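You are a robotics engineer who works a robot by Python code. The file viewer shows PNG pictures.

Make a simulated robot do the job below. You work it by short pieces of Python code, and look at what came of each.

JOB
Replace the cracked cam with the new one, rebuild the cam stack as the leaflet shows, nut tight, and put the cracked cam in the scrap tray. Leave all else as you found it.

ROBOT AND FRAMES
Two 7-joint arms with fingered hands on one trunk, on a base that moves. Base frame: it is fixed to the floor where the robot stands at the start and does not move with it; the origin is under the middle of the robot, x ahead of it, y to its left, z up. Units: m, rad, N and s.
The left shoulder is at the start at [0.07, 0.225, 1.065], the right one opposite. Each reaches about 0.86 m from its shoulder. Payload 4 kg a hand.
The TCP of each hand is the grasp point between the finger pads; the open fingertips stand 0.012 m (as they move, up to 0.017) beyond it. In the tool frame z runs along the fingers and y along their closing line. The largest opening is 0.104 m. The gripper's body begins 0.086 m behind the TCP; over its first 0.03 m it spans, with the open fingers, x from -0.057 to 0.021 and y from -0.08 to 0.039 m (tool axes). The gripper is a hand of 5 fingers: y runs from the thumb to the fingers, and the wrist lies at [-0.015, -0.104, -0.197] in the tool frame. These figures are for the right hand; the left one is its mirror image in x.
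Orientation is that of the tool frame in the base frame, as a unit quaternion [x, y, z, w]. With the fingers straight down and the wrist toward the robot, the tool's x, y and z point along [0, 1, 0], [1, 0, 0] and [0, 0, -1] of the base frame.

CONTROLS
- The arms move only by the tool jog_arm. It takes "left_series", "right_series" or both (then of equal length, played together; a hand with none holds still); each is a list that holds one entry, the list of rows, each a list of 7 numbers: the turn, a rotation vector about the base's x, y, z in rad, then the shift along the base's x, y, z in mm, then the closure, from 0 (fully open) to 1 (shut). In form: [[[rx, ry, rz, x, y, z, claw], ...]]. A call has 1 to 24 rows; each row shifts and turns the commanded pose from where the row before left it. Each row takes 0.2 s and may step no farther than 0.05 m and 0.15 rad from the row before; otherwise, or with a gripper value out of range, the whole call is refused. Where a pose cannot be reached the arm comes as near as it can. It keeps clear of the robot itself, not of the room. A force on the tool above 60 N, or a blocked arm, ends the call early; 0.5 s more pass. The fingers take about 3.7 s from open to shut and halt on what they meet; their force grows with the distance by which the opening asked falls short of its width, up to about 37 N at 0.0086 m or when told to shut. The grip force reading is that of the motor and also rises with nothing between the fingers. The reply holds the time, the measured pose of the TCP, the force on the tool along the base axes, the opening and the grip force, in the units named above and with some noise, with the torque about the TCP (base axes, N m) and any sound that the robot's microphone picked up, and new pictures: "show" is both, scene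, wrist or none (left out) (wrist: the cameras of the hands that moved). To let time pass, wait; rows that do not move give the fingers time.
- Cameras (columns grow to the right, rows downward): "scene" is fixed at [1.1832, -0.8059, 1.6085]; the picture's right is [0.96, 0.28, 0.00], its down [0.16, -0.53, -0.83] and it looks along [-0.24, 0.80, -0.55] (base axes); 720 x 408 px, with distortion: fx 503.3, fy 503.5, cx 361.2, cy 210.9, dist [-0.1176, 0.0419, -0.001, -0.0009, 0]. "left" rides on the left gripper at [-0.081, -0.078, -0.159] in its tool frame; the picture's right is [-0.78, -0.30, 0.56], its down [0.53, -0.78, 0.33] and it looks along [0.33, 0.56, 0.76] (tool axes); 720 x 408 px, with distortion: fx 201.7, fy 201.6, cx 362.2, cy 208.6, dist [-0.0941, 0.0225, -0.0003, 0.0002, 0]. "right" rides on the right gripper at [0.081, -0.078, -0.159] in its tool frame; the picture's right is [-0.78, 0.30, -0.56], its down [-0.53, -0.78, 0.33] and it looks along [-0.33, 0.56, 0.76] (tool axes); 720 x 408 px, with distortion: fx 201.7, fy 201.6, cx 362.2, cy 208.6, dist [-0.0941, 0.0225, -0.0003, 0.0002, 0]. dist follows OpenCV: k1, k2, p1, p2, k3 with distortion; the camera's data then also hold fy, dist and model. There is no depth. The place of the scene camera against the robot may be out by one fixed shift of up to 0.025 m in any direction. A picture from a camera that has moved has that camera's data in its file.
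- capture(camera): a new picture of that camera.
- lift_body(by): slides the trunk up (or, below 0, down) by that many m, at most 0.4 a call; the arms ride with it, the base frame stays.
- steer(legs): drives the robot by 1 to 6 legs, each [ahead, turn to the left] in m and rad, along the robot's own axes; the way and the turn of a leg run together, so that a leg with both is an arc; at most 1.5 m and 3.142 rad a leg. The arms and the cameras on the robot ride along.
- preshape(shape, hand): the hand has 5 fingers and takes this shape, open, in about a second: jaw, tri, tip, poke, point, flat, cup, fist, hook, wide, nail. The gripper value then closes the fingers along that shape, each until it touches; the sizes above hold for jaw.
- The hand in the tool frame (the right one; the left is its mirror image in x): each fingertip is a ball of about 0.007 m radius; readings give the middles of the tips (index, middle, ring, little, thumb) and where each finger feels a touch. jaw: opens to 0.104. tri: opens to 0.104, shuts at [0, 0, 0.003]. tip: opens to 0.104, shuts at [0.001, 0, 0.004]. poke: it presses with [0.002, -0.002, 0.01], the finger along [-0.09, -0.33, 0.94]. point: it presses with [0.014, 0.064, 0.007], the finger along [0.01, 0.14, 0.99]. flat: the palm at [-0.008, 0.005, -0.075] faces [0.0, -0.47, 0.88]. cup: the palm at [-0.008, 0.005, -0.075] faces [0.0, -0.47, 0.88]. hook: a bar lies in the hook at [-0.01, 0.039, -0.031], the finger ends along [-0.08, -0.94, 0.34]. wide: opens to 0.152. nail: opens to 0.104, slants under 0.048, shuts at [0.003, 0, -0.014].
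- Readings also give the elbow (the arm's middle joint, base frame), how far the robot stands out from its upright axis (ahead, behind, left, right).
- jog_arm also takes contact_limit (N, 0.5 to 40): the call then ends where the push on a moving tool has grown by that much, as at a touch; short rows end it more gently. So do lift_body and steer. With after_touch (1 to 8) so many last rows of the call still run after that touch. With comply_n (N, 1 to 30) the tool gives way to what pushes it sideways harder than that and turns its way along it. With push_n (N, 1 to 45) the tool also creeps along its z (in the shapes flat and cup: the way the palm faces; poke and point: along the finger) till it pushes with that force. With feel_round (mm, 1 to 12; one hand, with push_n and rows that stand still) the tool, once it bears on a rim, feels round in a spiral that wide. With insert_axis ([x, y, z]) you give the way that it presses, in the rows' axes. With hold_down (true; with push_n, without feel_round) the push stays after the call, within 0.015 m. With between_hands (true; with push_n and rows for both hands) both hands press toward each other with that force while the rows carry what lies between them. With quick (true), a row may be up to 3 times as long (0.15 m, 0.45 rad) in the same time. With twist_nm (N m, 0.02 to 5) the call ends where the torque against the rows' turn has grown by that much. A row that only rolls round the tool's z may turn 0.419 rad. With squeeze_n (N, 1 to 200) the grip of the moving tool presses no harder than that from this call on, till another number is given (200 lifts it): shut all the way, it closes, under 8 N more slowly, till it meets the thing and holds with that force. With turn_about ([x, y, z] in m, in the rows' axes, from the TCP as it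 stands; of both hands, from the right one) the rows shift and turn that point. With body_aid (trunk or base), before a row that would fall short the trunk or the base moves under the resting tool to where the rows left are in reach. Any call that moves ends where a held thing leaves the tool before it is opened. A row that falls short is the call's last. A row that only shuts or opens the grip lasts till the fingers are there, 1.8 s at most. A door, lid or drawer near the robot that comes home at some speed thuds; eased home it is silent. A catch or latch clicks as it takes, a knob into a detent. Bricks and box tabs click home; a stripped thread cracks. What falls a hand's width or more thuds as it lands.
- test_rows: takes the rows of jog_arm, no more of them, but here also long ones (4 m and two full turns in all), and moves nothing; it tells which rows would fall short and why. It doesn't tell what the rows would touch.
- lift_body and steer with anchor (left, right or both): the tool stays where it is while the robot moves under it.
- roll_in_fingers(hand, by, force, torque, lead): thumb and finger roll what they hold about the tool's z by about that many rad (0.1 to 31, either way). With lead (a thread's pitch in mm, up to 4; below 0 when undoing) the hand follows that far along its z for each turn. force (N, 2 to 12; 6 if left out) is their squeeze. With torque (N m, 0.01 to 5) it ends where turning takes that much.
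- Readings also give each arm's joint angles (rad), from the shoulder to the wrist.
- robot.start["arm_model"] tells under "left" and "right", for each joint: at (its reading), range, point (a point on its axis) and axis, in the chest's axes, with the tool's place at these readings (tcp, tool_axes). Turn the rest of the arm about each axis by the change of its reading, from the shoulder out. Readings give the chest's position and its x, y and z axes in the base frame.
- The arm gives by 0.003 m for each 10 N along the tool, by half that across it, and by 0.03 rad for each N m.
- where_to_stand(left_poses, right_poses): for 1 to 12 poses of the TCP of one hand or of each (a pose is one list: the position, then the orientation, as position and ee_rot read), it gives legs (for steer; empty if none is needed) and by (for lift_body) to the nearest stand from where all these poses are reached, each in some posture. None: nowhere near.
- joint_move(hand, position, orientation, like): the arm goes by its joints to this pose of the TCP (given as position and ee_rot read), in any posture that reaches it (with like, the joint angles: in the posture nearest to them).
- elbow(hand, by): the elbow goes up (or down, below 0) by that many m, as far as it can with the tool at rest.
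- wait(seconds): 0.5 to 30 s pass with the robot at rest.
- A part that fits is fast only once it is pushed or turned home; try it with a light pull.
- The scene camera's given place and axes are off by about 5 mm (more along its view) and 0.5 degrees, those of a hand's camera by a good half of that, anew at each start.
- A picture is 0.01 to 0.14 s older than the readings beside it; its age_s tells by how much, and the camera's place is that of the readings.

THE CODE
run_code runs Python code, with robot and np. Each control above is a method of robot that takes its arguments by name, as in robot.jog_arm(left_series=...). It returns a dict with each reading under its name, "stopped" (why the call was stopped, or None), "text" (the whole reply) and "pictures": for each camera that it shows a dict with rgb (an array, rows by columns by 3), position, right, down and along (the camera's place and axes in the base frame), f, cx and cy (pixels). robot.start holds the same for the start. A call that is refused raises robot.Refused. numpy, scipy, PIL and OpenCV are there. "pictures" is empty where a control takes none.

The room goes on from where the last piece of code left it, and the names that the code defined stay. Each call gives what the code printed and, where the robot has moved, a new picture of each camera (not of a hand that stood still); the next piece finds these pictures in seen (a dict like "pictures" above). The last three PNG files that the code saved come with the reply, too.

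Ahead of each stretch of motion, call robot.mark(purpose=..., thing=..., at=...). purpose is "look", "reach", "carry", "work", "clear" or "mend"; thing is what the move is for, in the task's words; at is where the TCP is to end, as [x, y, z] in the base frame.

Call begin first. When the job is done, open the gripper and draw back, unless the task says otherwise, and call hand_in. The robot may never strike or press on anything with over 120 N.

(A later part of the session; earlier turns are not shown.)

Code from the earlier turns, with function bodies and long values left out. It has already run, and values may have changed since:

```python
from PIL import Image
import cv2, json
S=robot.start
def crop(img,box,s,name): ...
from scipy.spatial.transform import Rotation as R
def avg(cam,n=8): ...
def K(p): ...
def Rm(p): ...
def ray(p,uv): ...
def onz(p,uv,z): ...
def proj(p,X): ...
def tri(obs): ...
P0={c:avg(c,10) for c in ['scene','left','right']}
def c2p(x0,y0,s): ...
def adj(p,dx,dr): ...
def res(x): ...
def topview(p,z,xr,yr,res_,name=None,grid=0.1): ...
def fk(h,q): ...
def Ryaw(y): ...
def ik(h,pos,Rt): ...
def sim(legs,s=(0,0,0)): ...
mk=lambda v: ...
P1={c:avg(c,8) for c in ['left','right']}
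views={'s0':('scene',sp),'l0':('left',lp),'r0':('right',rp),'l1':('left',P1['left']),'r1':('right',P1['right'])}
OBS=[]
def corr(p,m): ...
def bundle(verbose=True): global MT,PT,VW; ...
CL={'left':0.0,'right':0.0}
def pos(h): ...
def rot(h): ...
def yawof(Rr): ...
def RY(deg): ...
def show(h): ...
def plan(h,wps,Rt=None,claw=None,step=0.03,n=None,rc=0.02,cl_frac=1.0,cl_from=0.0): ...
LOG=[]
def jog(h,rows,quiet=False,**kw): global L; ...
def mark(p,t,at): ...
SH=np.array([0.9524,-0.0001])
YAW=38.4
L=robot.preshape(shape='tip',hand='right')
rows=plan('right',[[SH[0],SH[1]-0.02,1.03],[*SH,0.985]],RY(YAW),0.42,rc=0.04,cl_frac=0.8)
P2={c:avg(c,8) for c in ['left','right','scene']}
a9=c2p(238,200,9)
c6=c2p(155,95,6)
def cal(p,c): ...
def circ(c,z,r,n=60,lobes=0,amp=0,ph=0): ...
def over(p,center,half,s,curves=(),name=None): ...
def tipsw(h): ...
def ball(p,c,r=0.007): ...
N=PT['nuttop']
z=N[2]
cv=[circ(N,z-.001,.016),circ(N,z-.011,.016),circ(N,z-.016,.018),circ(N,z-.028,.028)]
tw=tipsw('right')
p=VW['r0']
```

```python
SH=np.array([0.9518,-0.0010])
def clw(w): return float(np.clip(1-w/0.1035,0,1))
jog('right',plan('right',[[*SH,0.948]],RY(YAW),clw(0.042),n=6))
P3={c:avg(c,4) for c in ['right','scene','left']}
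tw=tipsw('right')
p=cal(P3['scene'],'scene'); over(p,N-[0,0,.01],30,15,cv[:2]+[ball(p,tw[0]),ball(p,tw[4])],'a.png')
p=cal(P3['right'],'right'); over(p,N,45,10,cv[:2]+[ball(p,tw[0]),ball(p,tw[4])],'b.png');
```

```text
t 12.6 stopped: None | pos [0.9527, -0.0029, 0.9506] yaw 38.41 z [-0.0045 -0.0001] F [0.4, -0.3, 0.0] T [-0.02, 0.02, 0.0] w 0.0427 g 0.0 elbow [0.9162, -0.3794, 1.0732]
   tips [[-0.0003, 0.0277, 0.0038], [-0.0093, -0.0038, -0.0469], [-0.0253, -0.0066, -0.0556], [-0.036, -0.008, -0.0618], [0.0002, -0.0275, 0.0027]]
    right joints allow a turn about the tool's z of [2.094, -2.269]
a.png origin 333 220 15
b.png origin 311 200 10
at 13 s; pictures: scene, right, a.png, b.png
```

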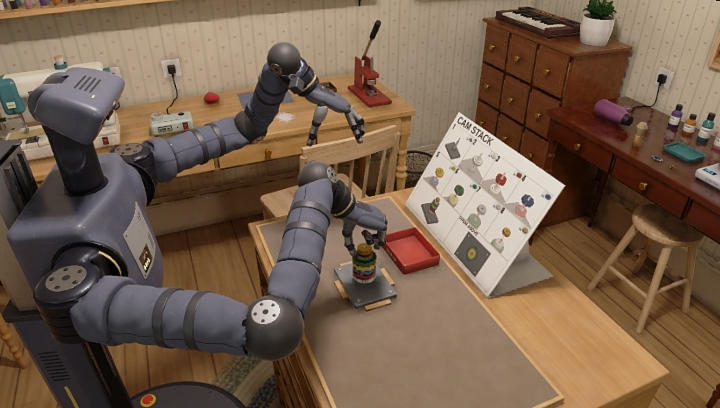

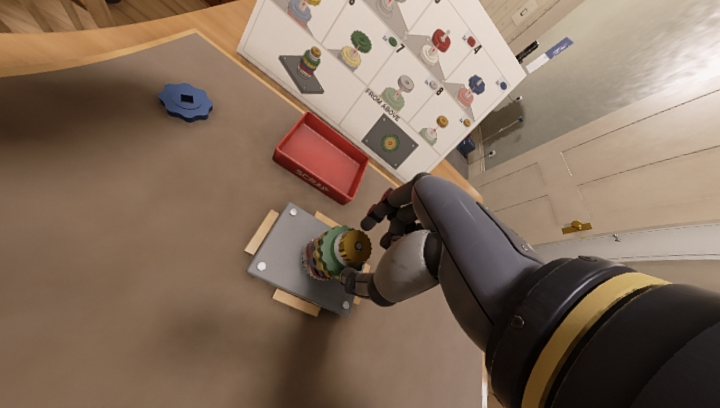

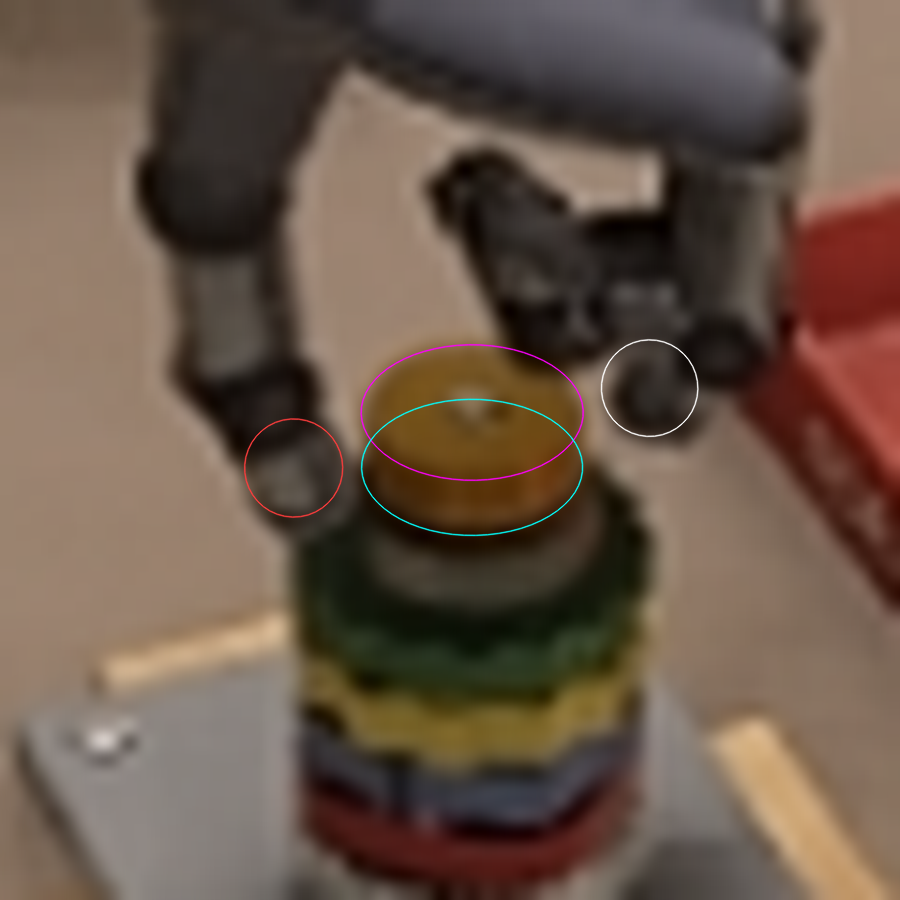

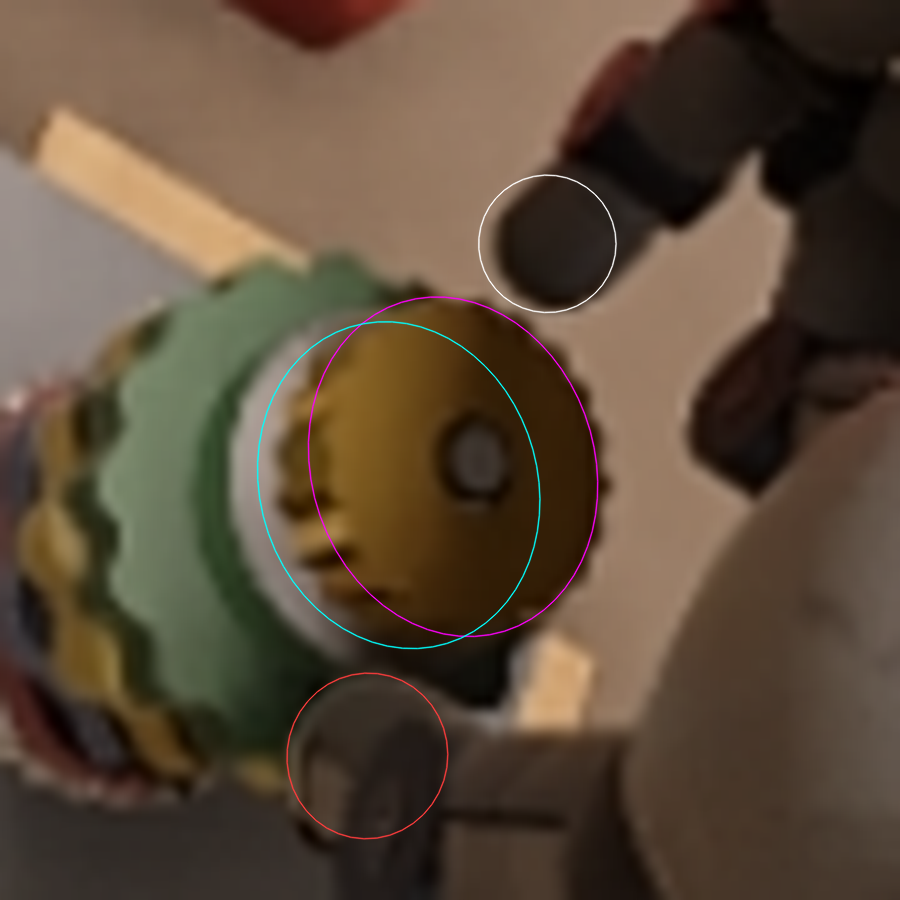

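```python
HE={}
def he_from(r,h):
    p=r['pictures'][h]; Rt=R.from_quat(r[h+'_ee_rot'])
    return Rt.inv().apply(p['position']-np.array(r[h+'_position'])), Rt.inv()*R.from_matrix(Rm(p).T)
for h in ['left','right']:
    HE[h]=he_from(S,h); print(HE[h][0],HE[h][1].as_matrix().T.round(4))
def tcp_from(p,h):
    Rt=R.from_matrix(Rm(p).T)*HE[h][1].inv(); return p['position']-Rt.apply(HE[h][0]),Rt
for p in [P1['right'],P2['right'],P3['right'],seen['right']]:
    t,Rt=tcp_from(p,'right'); print(t.round(4),yawof(Rt),Rt.as_matrix()[:2,2].round(4))
print(robot.capture(camera='right').keys())
print([ (l[3]['right_position'],list(l[3]['pictures'])) for l in LOG])
```

```text
[-0.08168342 -0.07655943 -0.15932399] [[-0.7779 -0.2952  0.5547]
 [ 0.5327 -0.778   0.333 ]
 [ 0.3333  0.5545  0.7625]]
[ 0.0801 -0.0782 -0.1591] [[-0.7768  0.2968 -0.5555]
 [-0.5346 -0.7769  0.3325]
 [-0.3329  0.5553  0.7622]]
[ 0.9584 -0.2183  1.1192] 26.141968922861757 [-0.0002 -0.0027]
[0.9523 0.002  0.9822] 38.38068583207438 [ 0.003  -0.0017]
[ 0.9528 -0.0025  0.95  ] 38.37817569928494 [-0.004  -0.0024]
[ 0.9528 -0.0025  0.95  ] 38.37817569928494 [-0.004  -0.0024]
dict_keys(['stopped', 'text', 'taken', 'pictures'])
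[([0.9522, 0.0012, 0.9827], []), ([0.9527, -0.0029, 0.9506], [])]
at 13 s; pictures: none, as the robot has not moved
```

```python
HE['right']=(np.array([0.081,-0.078,-0.159]),R.from_matrix(np.array([[-0.7772,0.296,-0.5553],[-0.534,-0.7773,0.3328],[-0.3332,0.5551,0.7622]]).T))
HE['left']=(np.array([-0.081,-0.078,-0.159]),R.from_matrix(np.array([[-0.7772,-0.296,0.5553],[0.534,-0.7773,0.3328],[0.3332,0.5551,0.7622]]).T))
jog('right',[[0,0,0,-0.2,0.55,-1.1,clw(0.038)],[0,0,0,-0.2,0.55,-1.1,clw(0.036)]])
mark('work','nut',[*SH,0.95])
L=robot.roll_in_fingers(hand='right',by=-6.28,force=9,lead=-1.25); print(L['text'])
P4={c:avg(c,4) for c in ['right','scene']}
tw=tipsw('right')
p=cal(P4['scene'],'scene'); over(p,N-[0,0,.01],30,15,cv[:2]+[ball(p,tw[0]),ball(p,tw[4])],'a.png')
p=cal(P4['right'],'right'); over(p,N,45,10,cv[:2]+[ball(p,tw[0]),ball(p,tw[4])],'b.png');
```

```text
t 13.5 stopped: None | pos [0.9515, 0.0, 0.9487] yaw 38.41 z [-0.0045 -0.0001] F [0.7, 0.1, 0.7] T [0.04, -0.03, -0.04] w 0.0346 g 0.1 elbow [0.9147, -0.3746, 1.0705]
   tips [[0.0001, 0.0242, 0.0039], [-0.0093, -0.0038, -0.0469], [-0.0253, -0.0066, -0.0556], [-0.036, -0.008, -0.0618], [0.0002, -0.0243, 0.0025]]
    right joints allow a turn about the tool's z of [2.094, -2.269]
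clock: 45.9
left_position: [0.8228, 0.1901, 1.0986]
left_ee_rot: [0.529, 0.849, 0.0, 0.0]
left_force: [0.0, 0.3, -0.1]
left_mean force: [0.14, 0.11, 0.05]
left_ft_torque: [-0.01, -0.02, 0.0]
left_width: 0.1038
left_grip_force: 0.0
left_shape: jaw
left_fingertips: [[-0.0049, 0.0575, 0.0031], [0.0111, 0.0589, 0.0037], [0.0281, 0.0592, -0.0001], [0.0425, 0.0568, -0.0193], [-0.0003, -0.0592, 0.0019]]
left_joint angles: [1.52, 0.648, -0.702, 1.758, 1.063, -2.011, 0.75]
left_elbow: [0.5497, 0.2782, 1.0686]
right_position: [0.9513, 0.0011, 0.9501]
right_ee_rot: [0.439, 0.899, 0.003, -0.002]
right_force: [0.0, 0.0, 0.5]
right_mean force: [-0.49, 0.24, -0.04]
right_ft_torque: [-0.02, 0.02, 0.0]
right_width: 0.0348
right_grip_force: 0.1
right_shape: tip
right_fingertips: [[0.0003, 0.0247, 0.0044], [-0.0089, -0.0031, -0.0478], [-0.0251, -0.0072, -0.0561], [-0.0358, -0.0081, -0.0629], [0.0002, -0.0259, 0.0028]]
right_joint angles: [1.682, 0.408, -1.463, 1.693, 1.119, -1.401, 1.103]
right_elbow: [0.9163, -0.3827, 1.1023]
trunk travel left (down, up): [-0.56, 0.38]
robot x, y, heading: [0.4289, -0.2468, 0.459]
stands out: [0.628, 0.27, 0.495, 0.402]
chest position: [0.4263, -0.2454, 1.064]
chest axes: [[0.8975, 0.441, -0.0002], [-0.441, 0.8975, -0.0001], [0.0001, 0.0002, 1.0]]
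fingers rolled: -6.283
strokes: 4
a.png origin 333 220 15
b.png origin 313 202 10
at 46 s; pictures: scene, right, a.png, b.png
```

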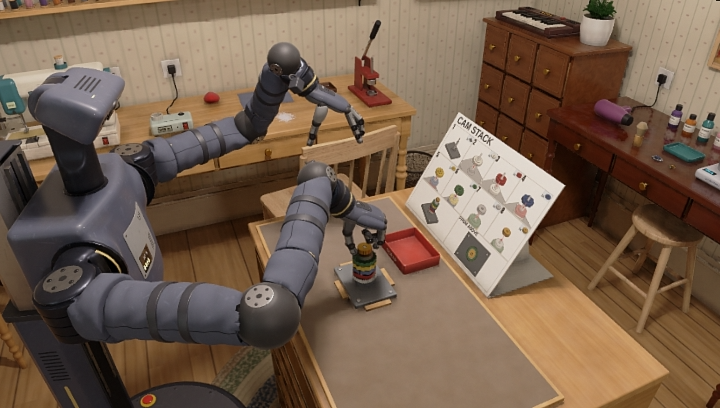

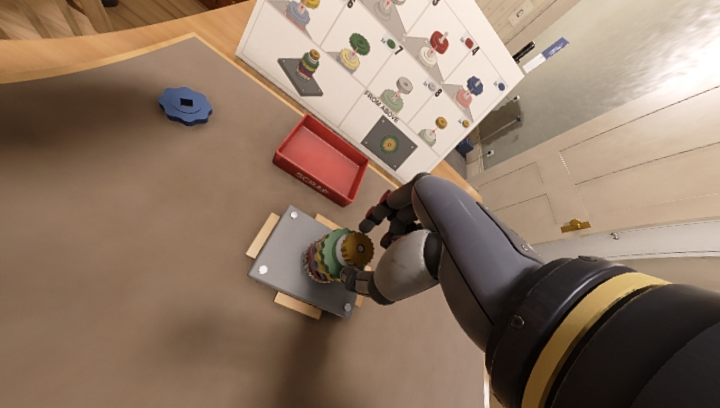

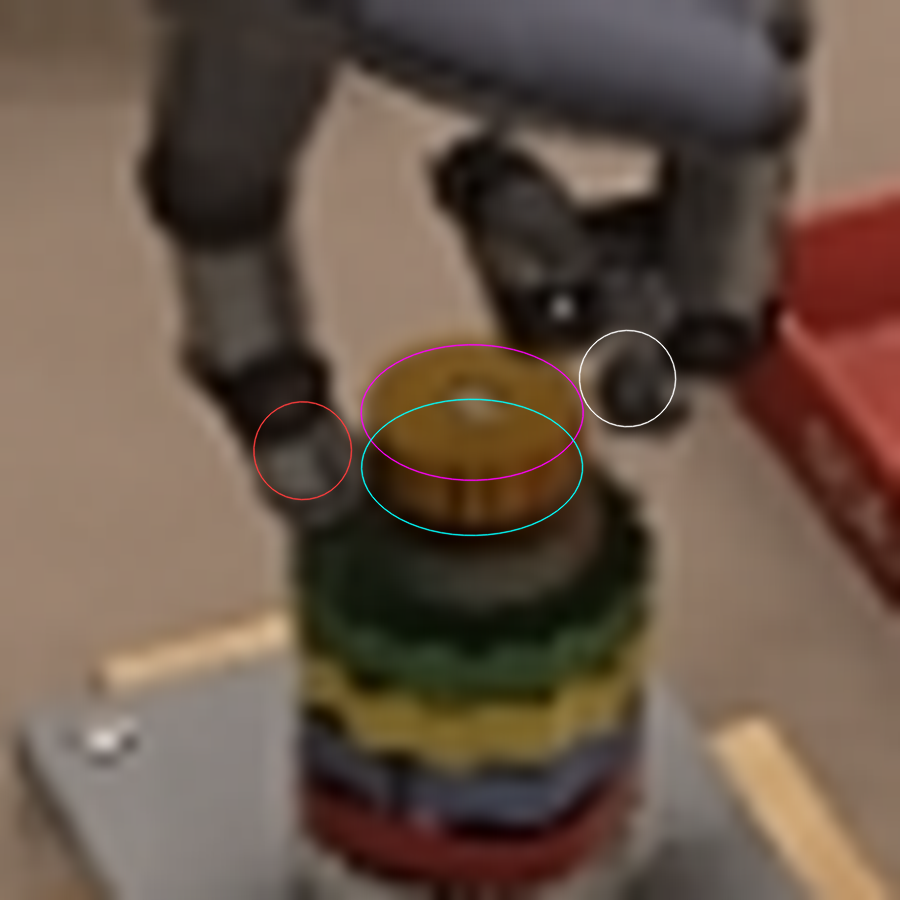

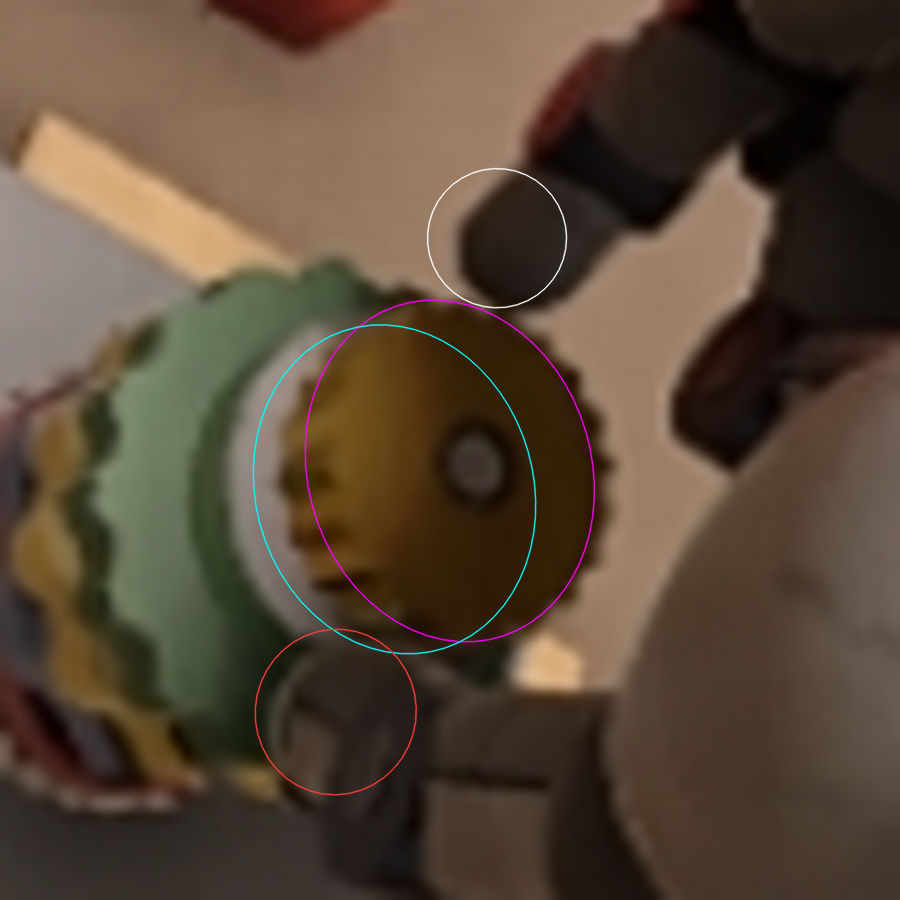

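```python
def yel(p): a=p['avg']; return (a[...,0]-a[...,2])/(a.sum(-1)+30)
for P in (P0,P2,P3,P4):
    print(np.round(yel(P['scene'])[239:260,360:365].mean(1),2))
print(proj(VW['s0'],[N,N+[0,0,.001]]))
a=np.hstack([cv2.resize(P['scene']['rgb'][232:312,332:400],None,fx=9,fy=9,interpolation=cv2.INTER_CUBIC) for P in (P3,P4)]); Image.fromarray(a).save('a.png')
for nm,(y0,y1,x0,x1) in {'plate':(292,310,350,398),'nut':(241,257,355,372)}.items():
    A=P3['scene']['avg'].mean(-1).astype(np.float32); B=P4['scene']['avg'].mean(-1).astype(np.float32)
    W=np.array([[1,0,x0],[0,1,y0]],np.float32); cc,W=cv2.findTransformECC(A[y0:y1,x0:x1].copy(),B,W,cv2.MOTION_TRANSLATION,(3,100,1e-6),None,1); print(nm,cc,W[:,2]-[x0,y0])
```

```text
[0.1  0.1  0.11 0.15 0.22 0.28 0.28 0.24 0.25 0.28 0.3  0.3  0.39 0.44
 0.37 0.26 0.14 0.09 0.07 0.07 0.06]
[0.1  0.1  0.11 0.14 0.23 0.31 0.32 0.27 0.29 0.33 0.35 0.36 0.43 0.45
 0.4  0.33 0.44 0.32 0.13 0.1  0.08]
[0.1  0.1  0.1  0.13 0.22 0.31 0.31 0.27 0.29 0.33 0.35 0.36 0.43 0.44
 0.39 0.33 0.42 0.31 0.12 0.1  0.08]
[0.1  0.1  0.11 0.16 0.28 0.33 0.34 0.29 0.3  0.34 0.35 0.38 0.44 0.4
 0.35 0.35 0.37 0.23 0.09 0.06 0.06]
[[363.93683303 246.53222448]
 [363.93708511 246.16402884]]
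plate 0.9956776356933174 [ 0.02764893 -0.03009033]
nut 0.9501576551336615 [ 0.09884644 -0.74716187]
at 46 s; pictures: a.png
```

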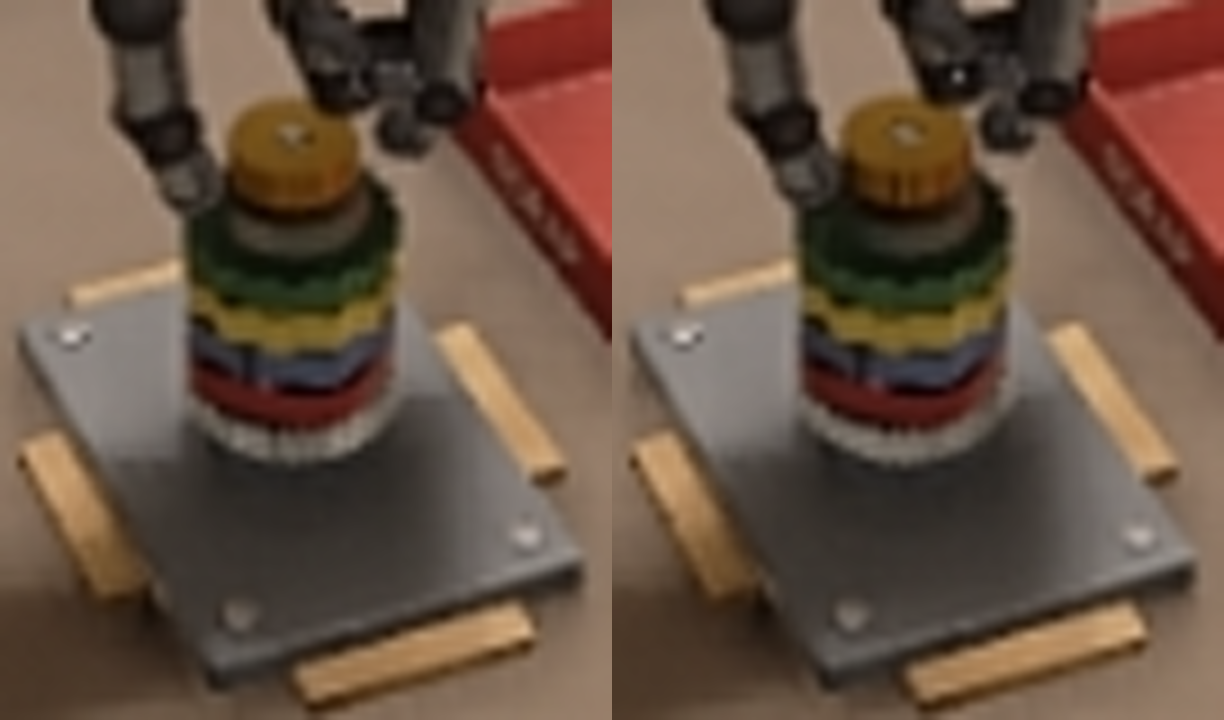

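```python
mark('work','nut',[*SH,0.957])
L=robot.roll_in_fingers(hand='right',by=-31,force=7,lead=-1.3); show('right')
def look(h,center=None,curves=(),hs=(34,14),hh=(50,10),n=4):
    P={c:avg(c,n) for c in [h,'scene']}
    c=pos(h) if center is None else np.array(center)
    a=over(cal(P['scene'],'scene'),c,hs[0],hs[1],list(curves),'a.png')
    b=over(cal(P[h],h),c,hh[0],hh[1],list(curves),'b.png')
    P['L']=L
    return P
P5=look('right',N,cv[:2])
```

```text
t 117.2 stopped: None | pos [0.9501, 0.0002, 0.9525] yaw 147.49 z [-0.005   0.0132] F [0.4, -0.2, -0.1] T [0.05, 0.0, 0.01] w 0.0324 g 0.0 elbow [0.8989, -0.3056, 1.0645]
   tips [[0.0001, 0.0244, 0.0039], [-0.0092, -0.0042, -0.05], [-0.0247, -0.0057, -0.0582], [-0.0365, -0.0078, -0.0646], [-0.0003, -0.025, 0.0029]]
    left_mean force [0.14, 0.13, -0.19]
    right_mean force [-0.28, -0.22, 0.31]
    fingers rolled -17.628
    strokes 7
a.png origin 329 212 14
b.png origin 305 197 10
at 117 s; pictures: scene, right, a.png, b.png
```

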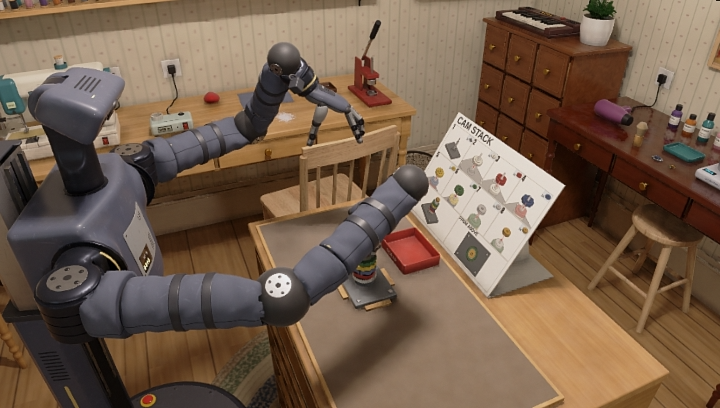

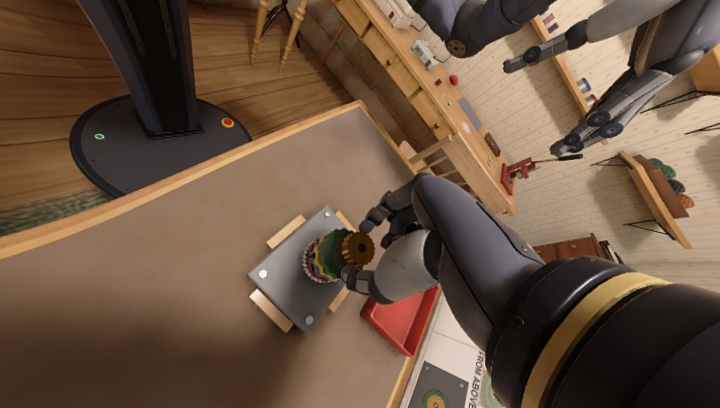

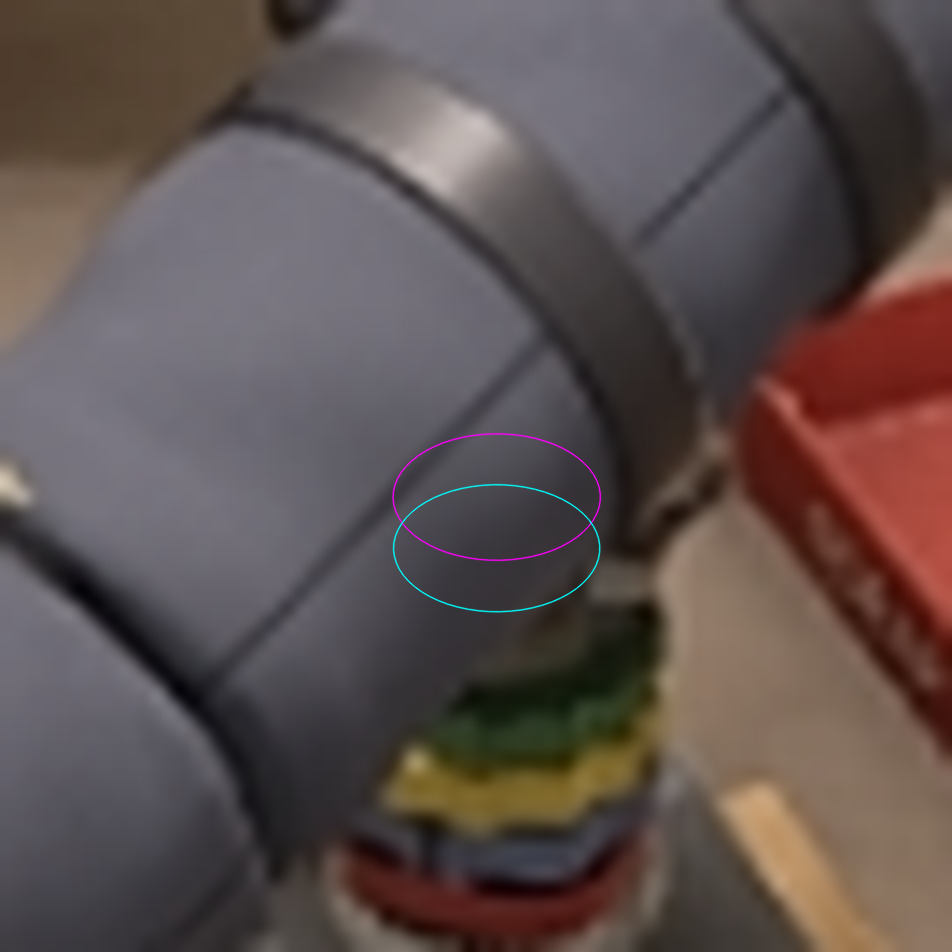

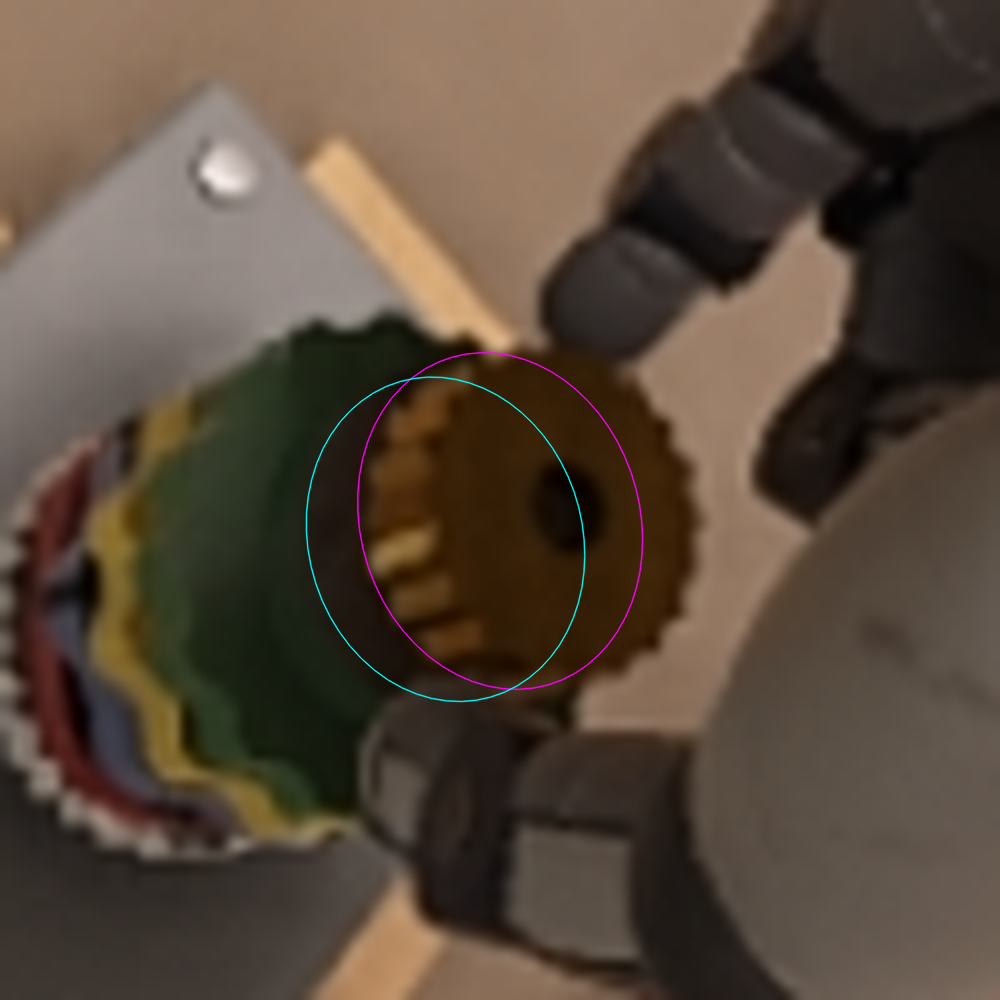

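```python
print(L['text'][:300])
views['r5']=('right',P5['right']); views['r3']=('right',P3['right']); views['r4']=('right',P4['right'])
crop(P5['right']['rgb'],(240,200,380,340),8,'a.png')
crop(P3['right']['rgb'],(240,190,380,330),8,'b.png')
crop(P4['right']['rgb'],(240,190,380,330),8,'c.png')
```

```text
clock: 117.2
left_position: [0.8228, 0.1901, 1.0986]
left_ee_rot: [0.529, 0.849, 0.0, 0.0]
left_force: [-0.2, 0.0, -1.1]
left_mean force: [0.14, 0.13, -0.19]
left_ft_torque: [0.03, 0.01, 0.01]
left_width: 0.1038
left_grip_force: 0.2
left_shape: jaw
left_fingertips: [[-0.0049, 0.0575, 0.0031], [0.011
at 117 s; pictures: a.png, b.png, c.png
```

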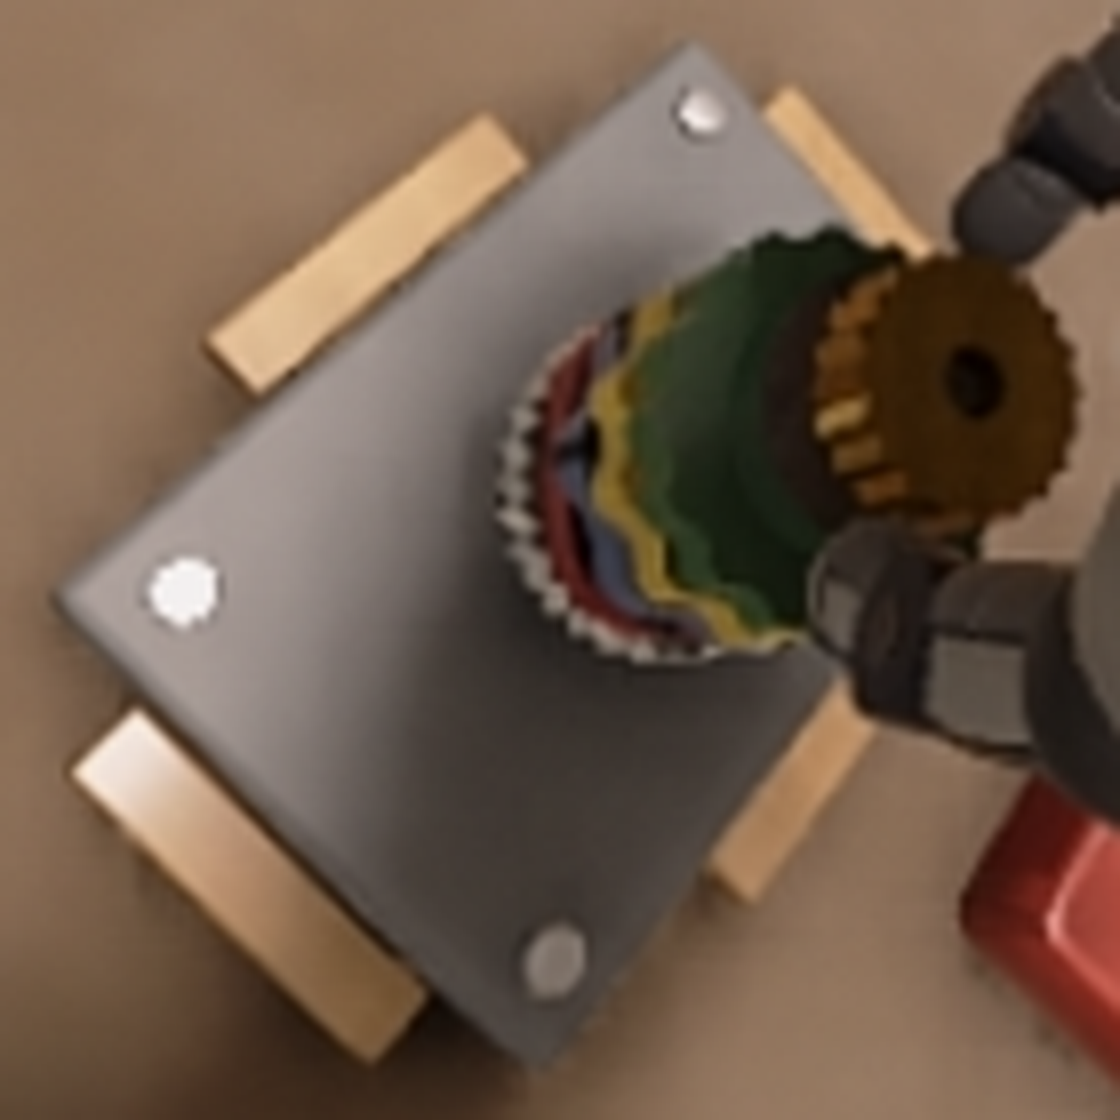

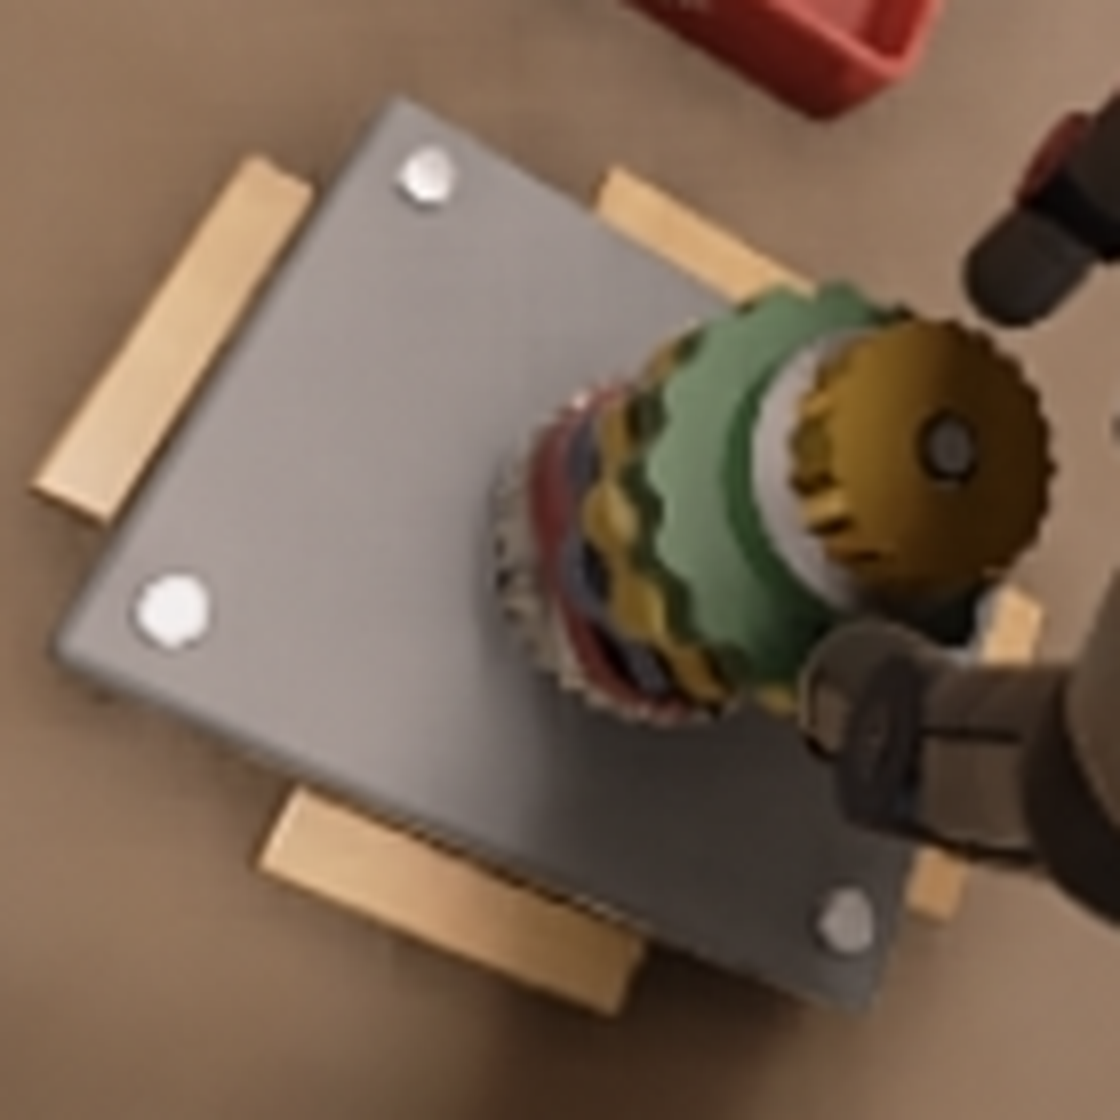

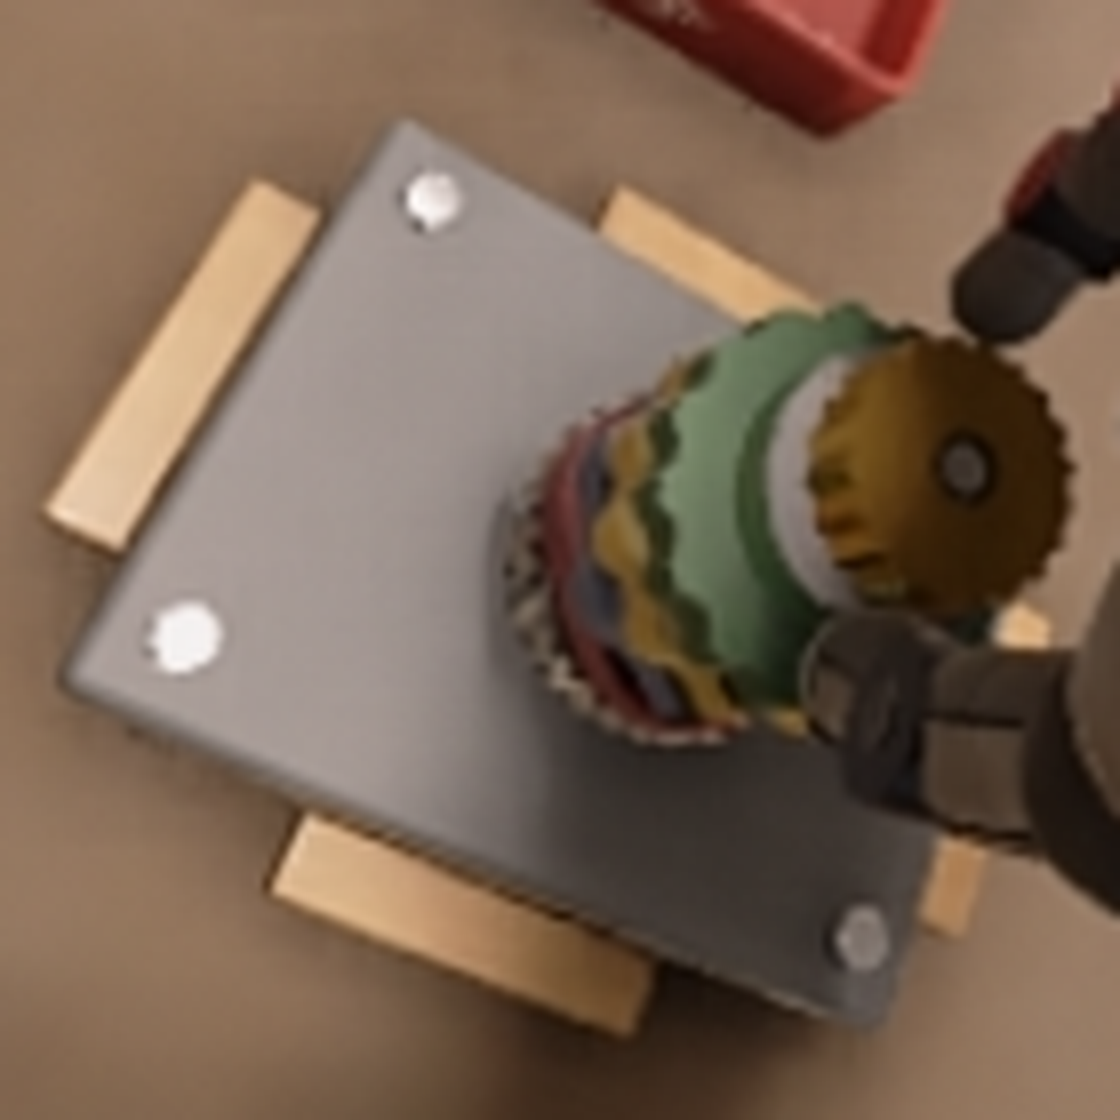

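```python
f=c2p(240,200,8)
for k,u in {'screw_near_left':f(701,111),'screw_near_right':f(184,592),'screw_far_right':f(554,960)}.items(): OBS.append(('r5',k,u,0.25))
nut5=f(973,381)
f=c2p(240,190,8)
for k,u in {'screw_far_left':f(428,176),'screw_near_left':f(173,609),'screw_near_right':f(846,921),'nuttop':f(951,447)}.items(): OBS.append(('r3',k,u,0.25))
for k,u in {'screw_far_left':f(433,200),'screw_near_left':f(184,637),'screw_near_right':f(861,936),'nuttop':f(965,467)}.items(): OBS.append(('r4',k,u,0.25))
OBS=[o for o in OBS if not o[1].startswith('p_')]
bundle()
N=PT['nuttop']
for z in (0.953,0.955,0.957): print(onz(VW['r5'],nut5,z).round(4))
sc_=np.array([PT[k] for k in ['screw_near_left','screw_far_left','screw_far_right','screw_near_right']]); print(sc_.mean(0))
d=sc_[0]+sc_[1]-sc_[2]-sc_[3]; print(np.degrees(np.arctan2(d[1],d[0]))-90,np.linalg.norm(d)/2); d=sc_[1]+sc_[2]-sc_[0]-sc_[3]; print(np.degrees(np.arctan2(d[1],d[0])),np.linalg.norm(d)/2)
```

```text
cost 39.81174757227217 94
scene [ 0.0011  0.0103 -0.0231 -0.0003  0.0001  0.0041]
left [-0.0011  0.0018 -0.0032 -0.0016 -0.0074 -0.0014]
right [-0.0013 -0.002   0.0035 -0.0025  0.0046 -0.0011]
newcam [0.8739 0.2472 0.8555]
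nuttop [ 0.9517 -0.      0.951 ]
screw_far_left [0.945  0.0693 0.8574]
screw_far_right [ 1.0178 -0.021   0.8572]
screw_near_left [0.8857 0.0216 0.8569]
screw_near_right [ 0.9584 -0.0688  0.8573]
tray_fl [1.0239 0.2138 0.8715]
tray_fr [1.1031 0.1177 0.8724]
tray_nl [0.9521 0.1551 0.8694]
tray_nr [1.0328 0.0581 0.8704]
view dev [[ 0.     -0.      0.     -0.      0.0001 -0.0001]
 [-0.0001  0.0002  0.0001  0.0006 -0.0003  0.0004]
 [ 0.0002 -0.0003  0.0001 -0.0005 -0.0006 -0.0011]
 [ 0.0001 -0.0002  0.     -0.0001 -0.0001 -0.    ]
 [-0.0005  0.0003 -0.0001  0.0001  0.0009  0.0012]
 [ 0.0007 -0.0001  0.0003 -0.0002 -0.0009  0.0001]
 [-0.     -0.     -0.0001 -0.0001  0.     -0.0007]
 [-0.     -0.     -0.0003 -0.0003  0.0001  0.0004]
 [-0.0003  0.0002  0.0001  0.0002  0.0003 -0.0001]]
[0.9513 0.0017 0.953 ]
[9.516e-01 3.000e-04 9.550e-01]
[ 0.9519 -0.0012  0.957 ]
[9.51715150e-01 2.60291105e-04 8.57212992e-01]
38.85495728895552 0.11605955073326028
38.802832431993956 0.07614180930834721
at 117 s; pictures: none, as the robot has not moved
```

```python
SH=np.array([0.9517,0.0001]); YAW=38.8
mark('work','nut',[*SH,0.959])
L=robot.roll_in_fingers(hand='right',by=-31,force=7,lead=-1.5); show('right')
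cv=[circ(SH,0.950,.016),circ(SH,0.960,.016)]
P6=look('right',N,cv)
```

```text
t 132.2 stopped: it has come off its thread and is still held | pos [0.9511, 0.0007, 0.9594] yaw 147.49 z [-0.0077  0.014 ] F [-0.5, -0.8, -0.6] T [0.02, -0.06, 0.0] w 0.0225 g 7.1 elbow [0.897, -0.3054, 1.0666]
   tips [[0.0002, 0.0176, 0.0034], [-0.0081, -0.0024, -0.0587], [-0.0248, -0.0041, -0.0652], [-0.0371, -0.0041, -0.0713], [0.0009, -0.0209, 0.0032]]
    right_touch [[0.0013, 0.0134, 0.0038], None, None, None, [0.0013, -0.0152, 0.0031]]
    fingers rolled -3.142
    strokes 2
a.png origin 329 212 14
b.png origin 306 199 10
at 132 s; pictures: scene, right, a.png, b.png
```

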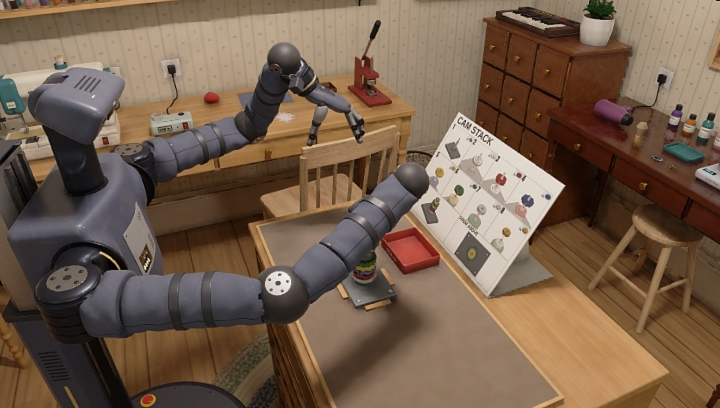

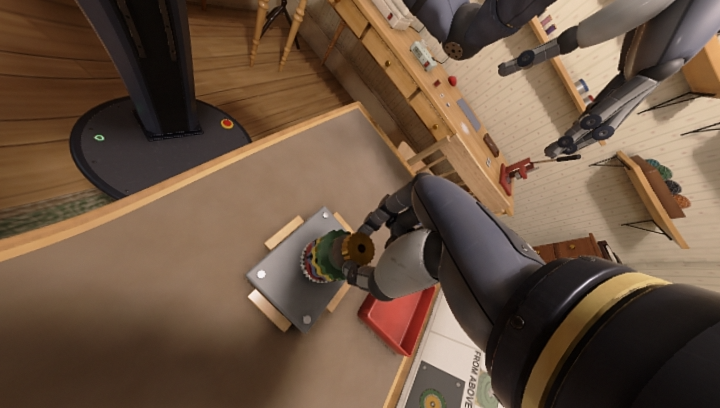

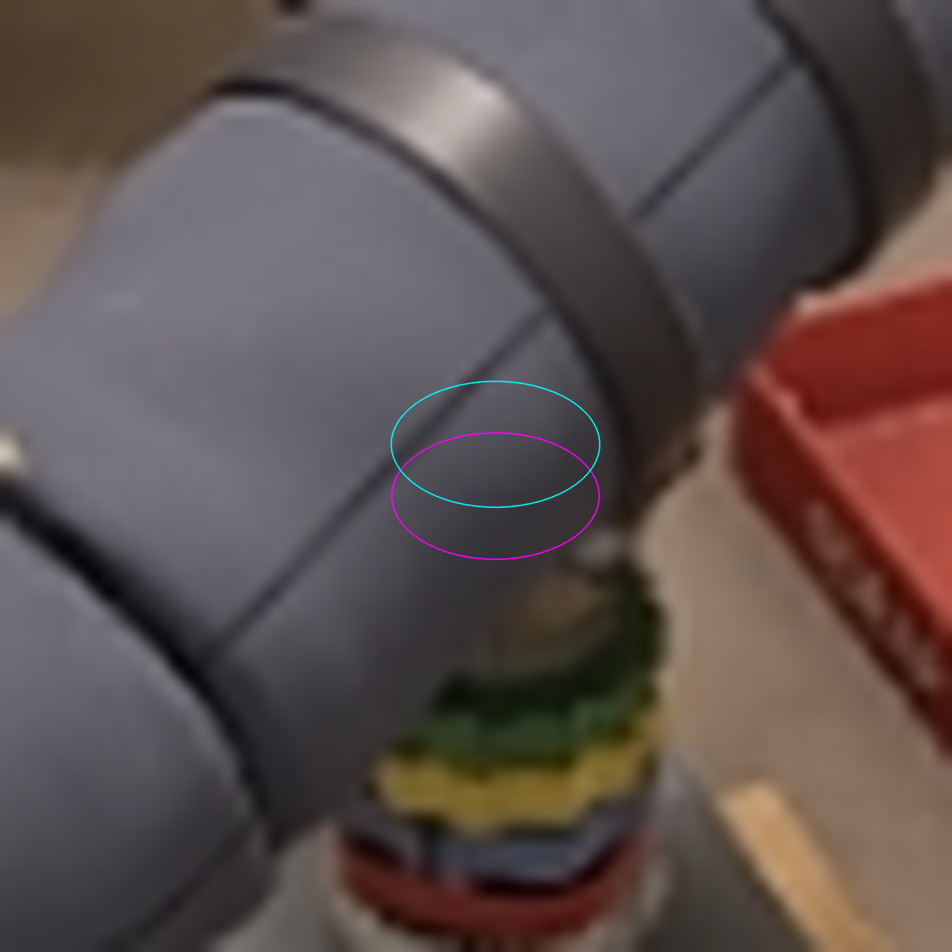

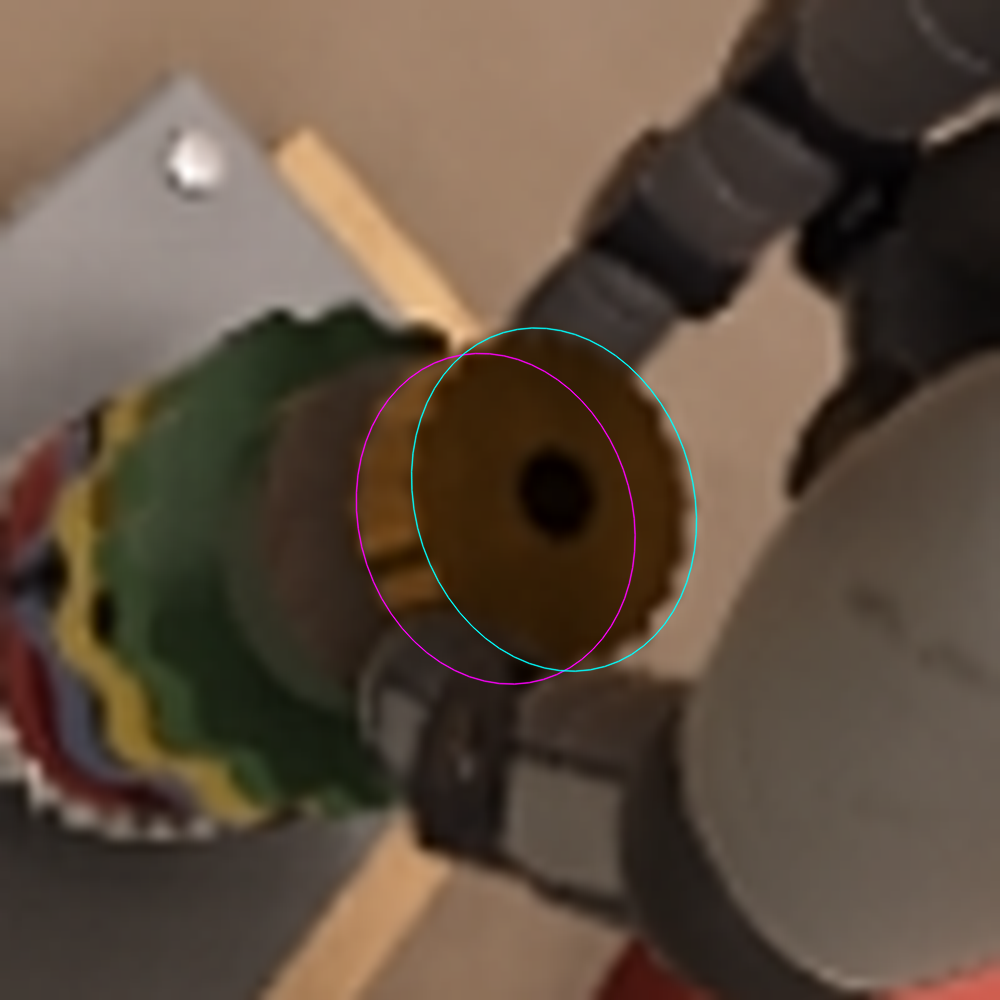

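```python
ea=np.array([np.cos(np.radians(YAW)),np.sin(np.radians(YAW))]); eb=np.array([-ea[1],ea[0]])
def AB(a,b): return SH+a*ea+b*eb
SPOT={'nut':AB(0.05,-0.20),'washer':AB(0.05,-0.135),'green':AB(-0.06,-0.21),'yellow':AB(-0.06,-0.135)}
mark('carry','nut',[*SPOT['nut'],0.857])
CL['right']=1.0
p0=pos('right')
jog('right',[[0,0,0,0,0,d,1] for d in (2,4,6,8)],squeeze_n=7)
jog('right',plan('right',[[*(SH*0.4+SPOT['nut']*0.6),0.975],[*SPOT['nut'],0.93],[*SPOT['nut'],0.872]],RY(YAW),rc=0.04,n=20))
P7=look('right',None,[])
crop(P7['right']['rgb'],(170,110,400,300),5,'c.png')
```

```text
t 133.5 stopped: None | pos [0.9506, 0.0003, 0.9792] yaw 147.49 z [-0.0077  0.014 ] F [-0.2, -0.6, -0.4] T [0.03, -0.01, 0.01] w 0.0225 g 7.1 elbow [0.897, -0.295, 1.0785]
   tips [[0.0002, 0.0176, 0.0034], [-0.0081, -0.0024, -0.0587], [-0.0248, -0.0041, -0.0652], [-0.0371, -0.0041, -0.0713], [0.0009, -0.0209, 0.0032]]
    right_touch [[0.0012, 0.013, 0.0041], None, None, None, [-0.0003, -0.0152, 0.0027]]
    right joints allow a turn about the tool's z of [3.84, -0.349]
t 137.9 stopped: None | pos [1.1142, -0.1258, 0.8716] yaw 38.92 z [-0.0027 -0.0009] F [0.4, 0.3, -1.3] T [0.02, -0.03, 0.01] w 0.0222 g 7.1 elbow [0.9094, -0.4817, 1.0391]
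   tips [[0.0002, 0.0176, 0.0034], [-0.0081, -0.0024, -0.0587], [-0.0248, -0.0041, -0.0652], [-0.0371, -0.0041, -0.0713], [-0.0003, -0.0208, 0.0033]]
    right_touch [[0.001, 0.0134, 0.0041], None, None, None, [0.0007, -0.0146, 0.0033]]
    right joints allow a turn about the tool's z of [2.094, -1.396]
a.png origin 390 295 14
b.png origin 309 200 10
at 138 s; pictures: scene, right, a.png, b.png, c.png
```

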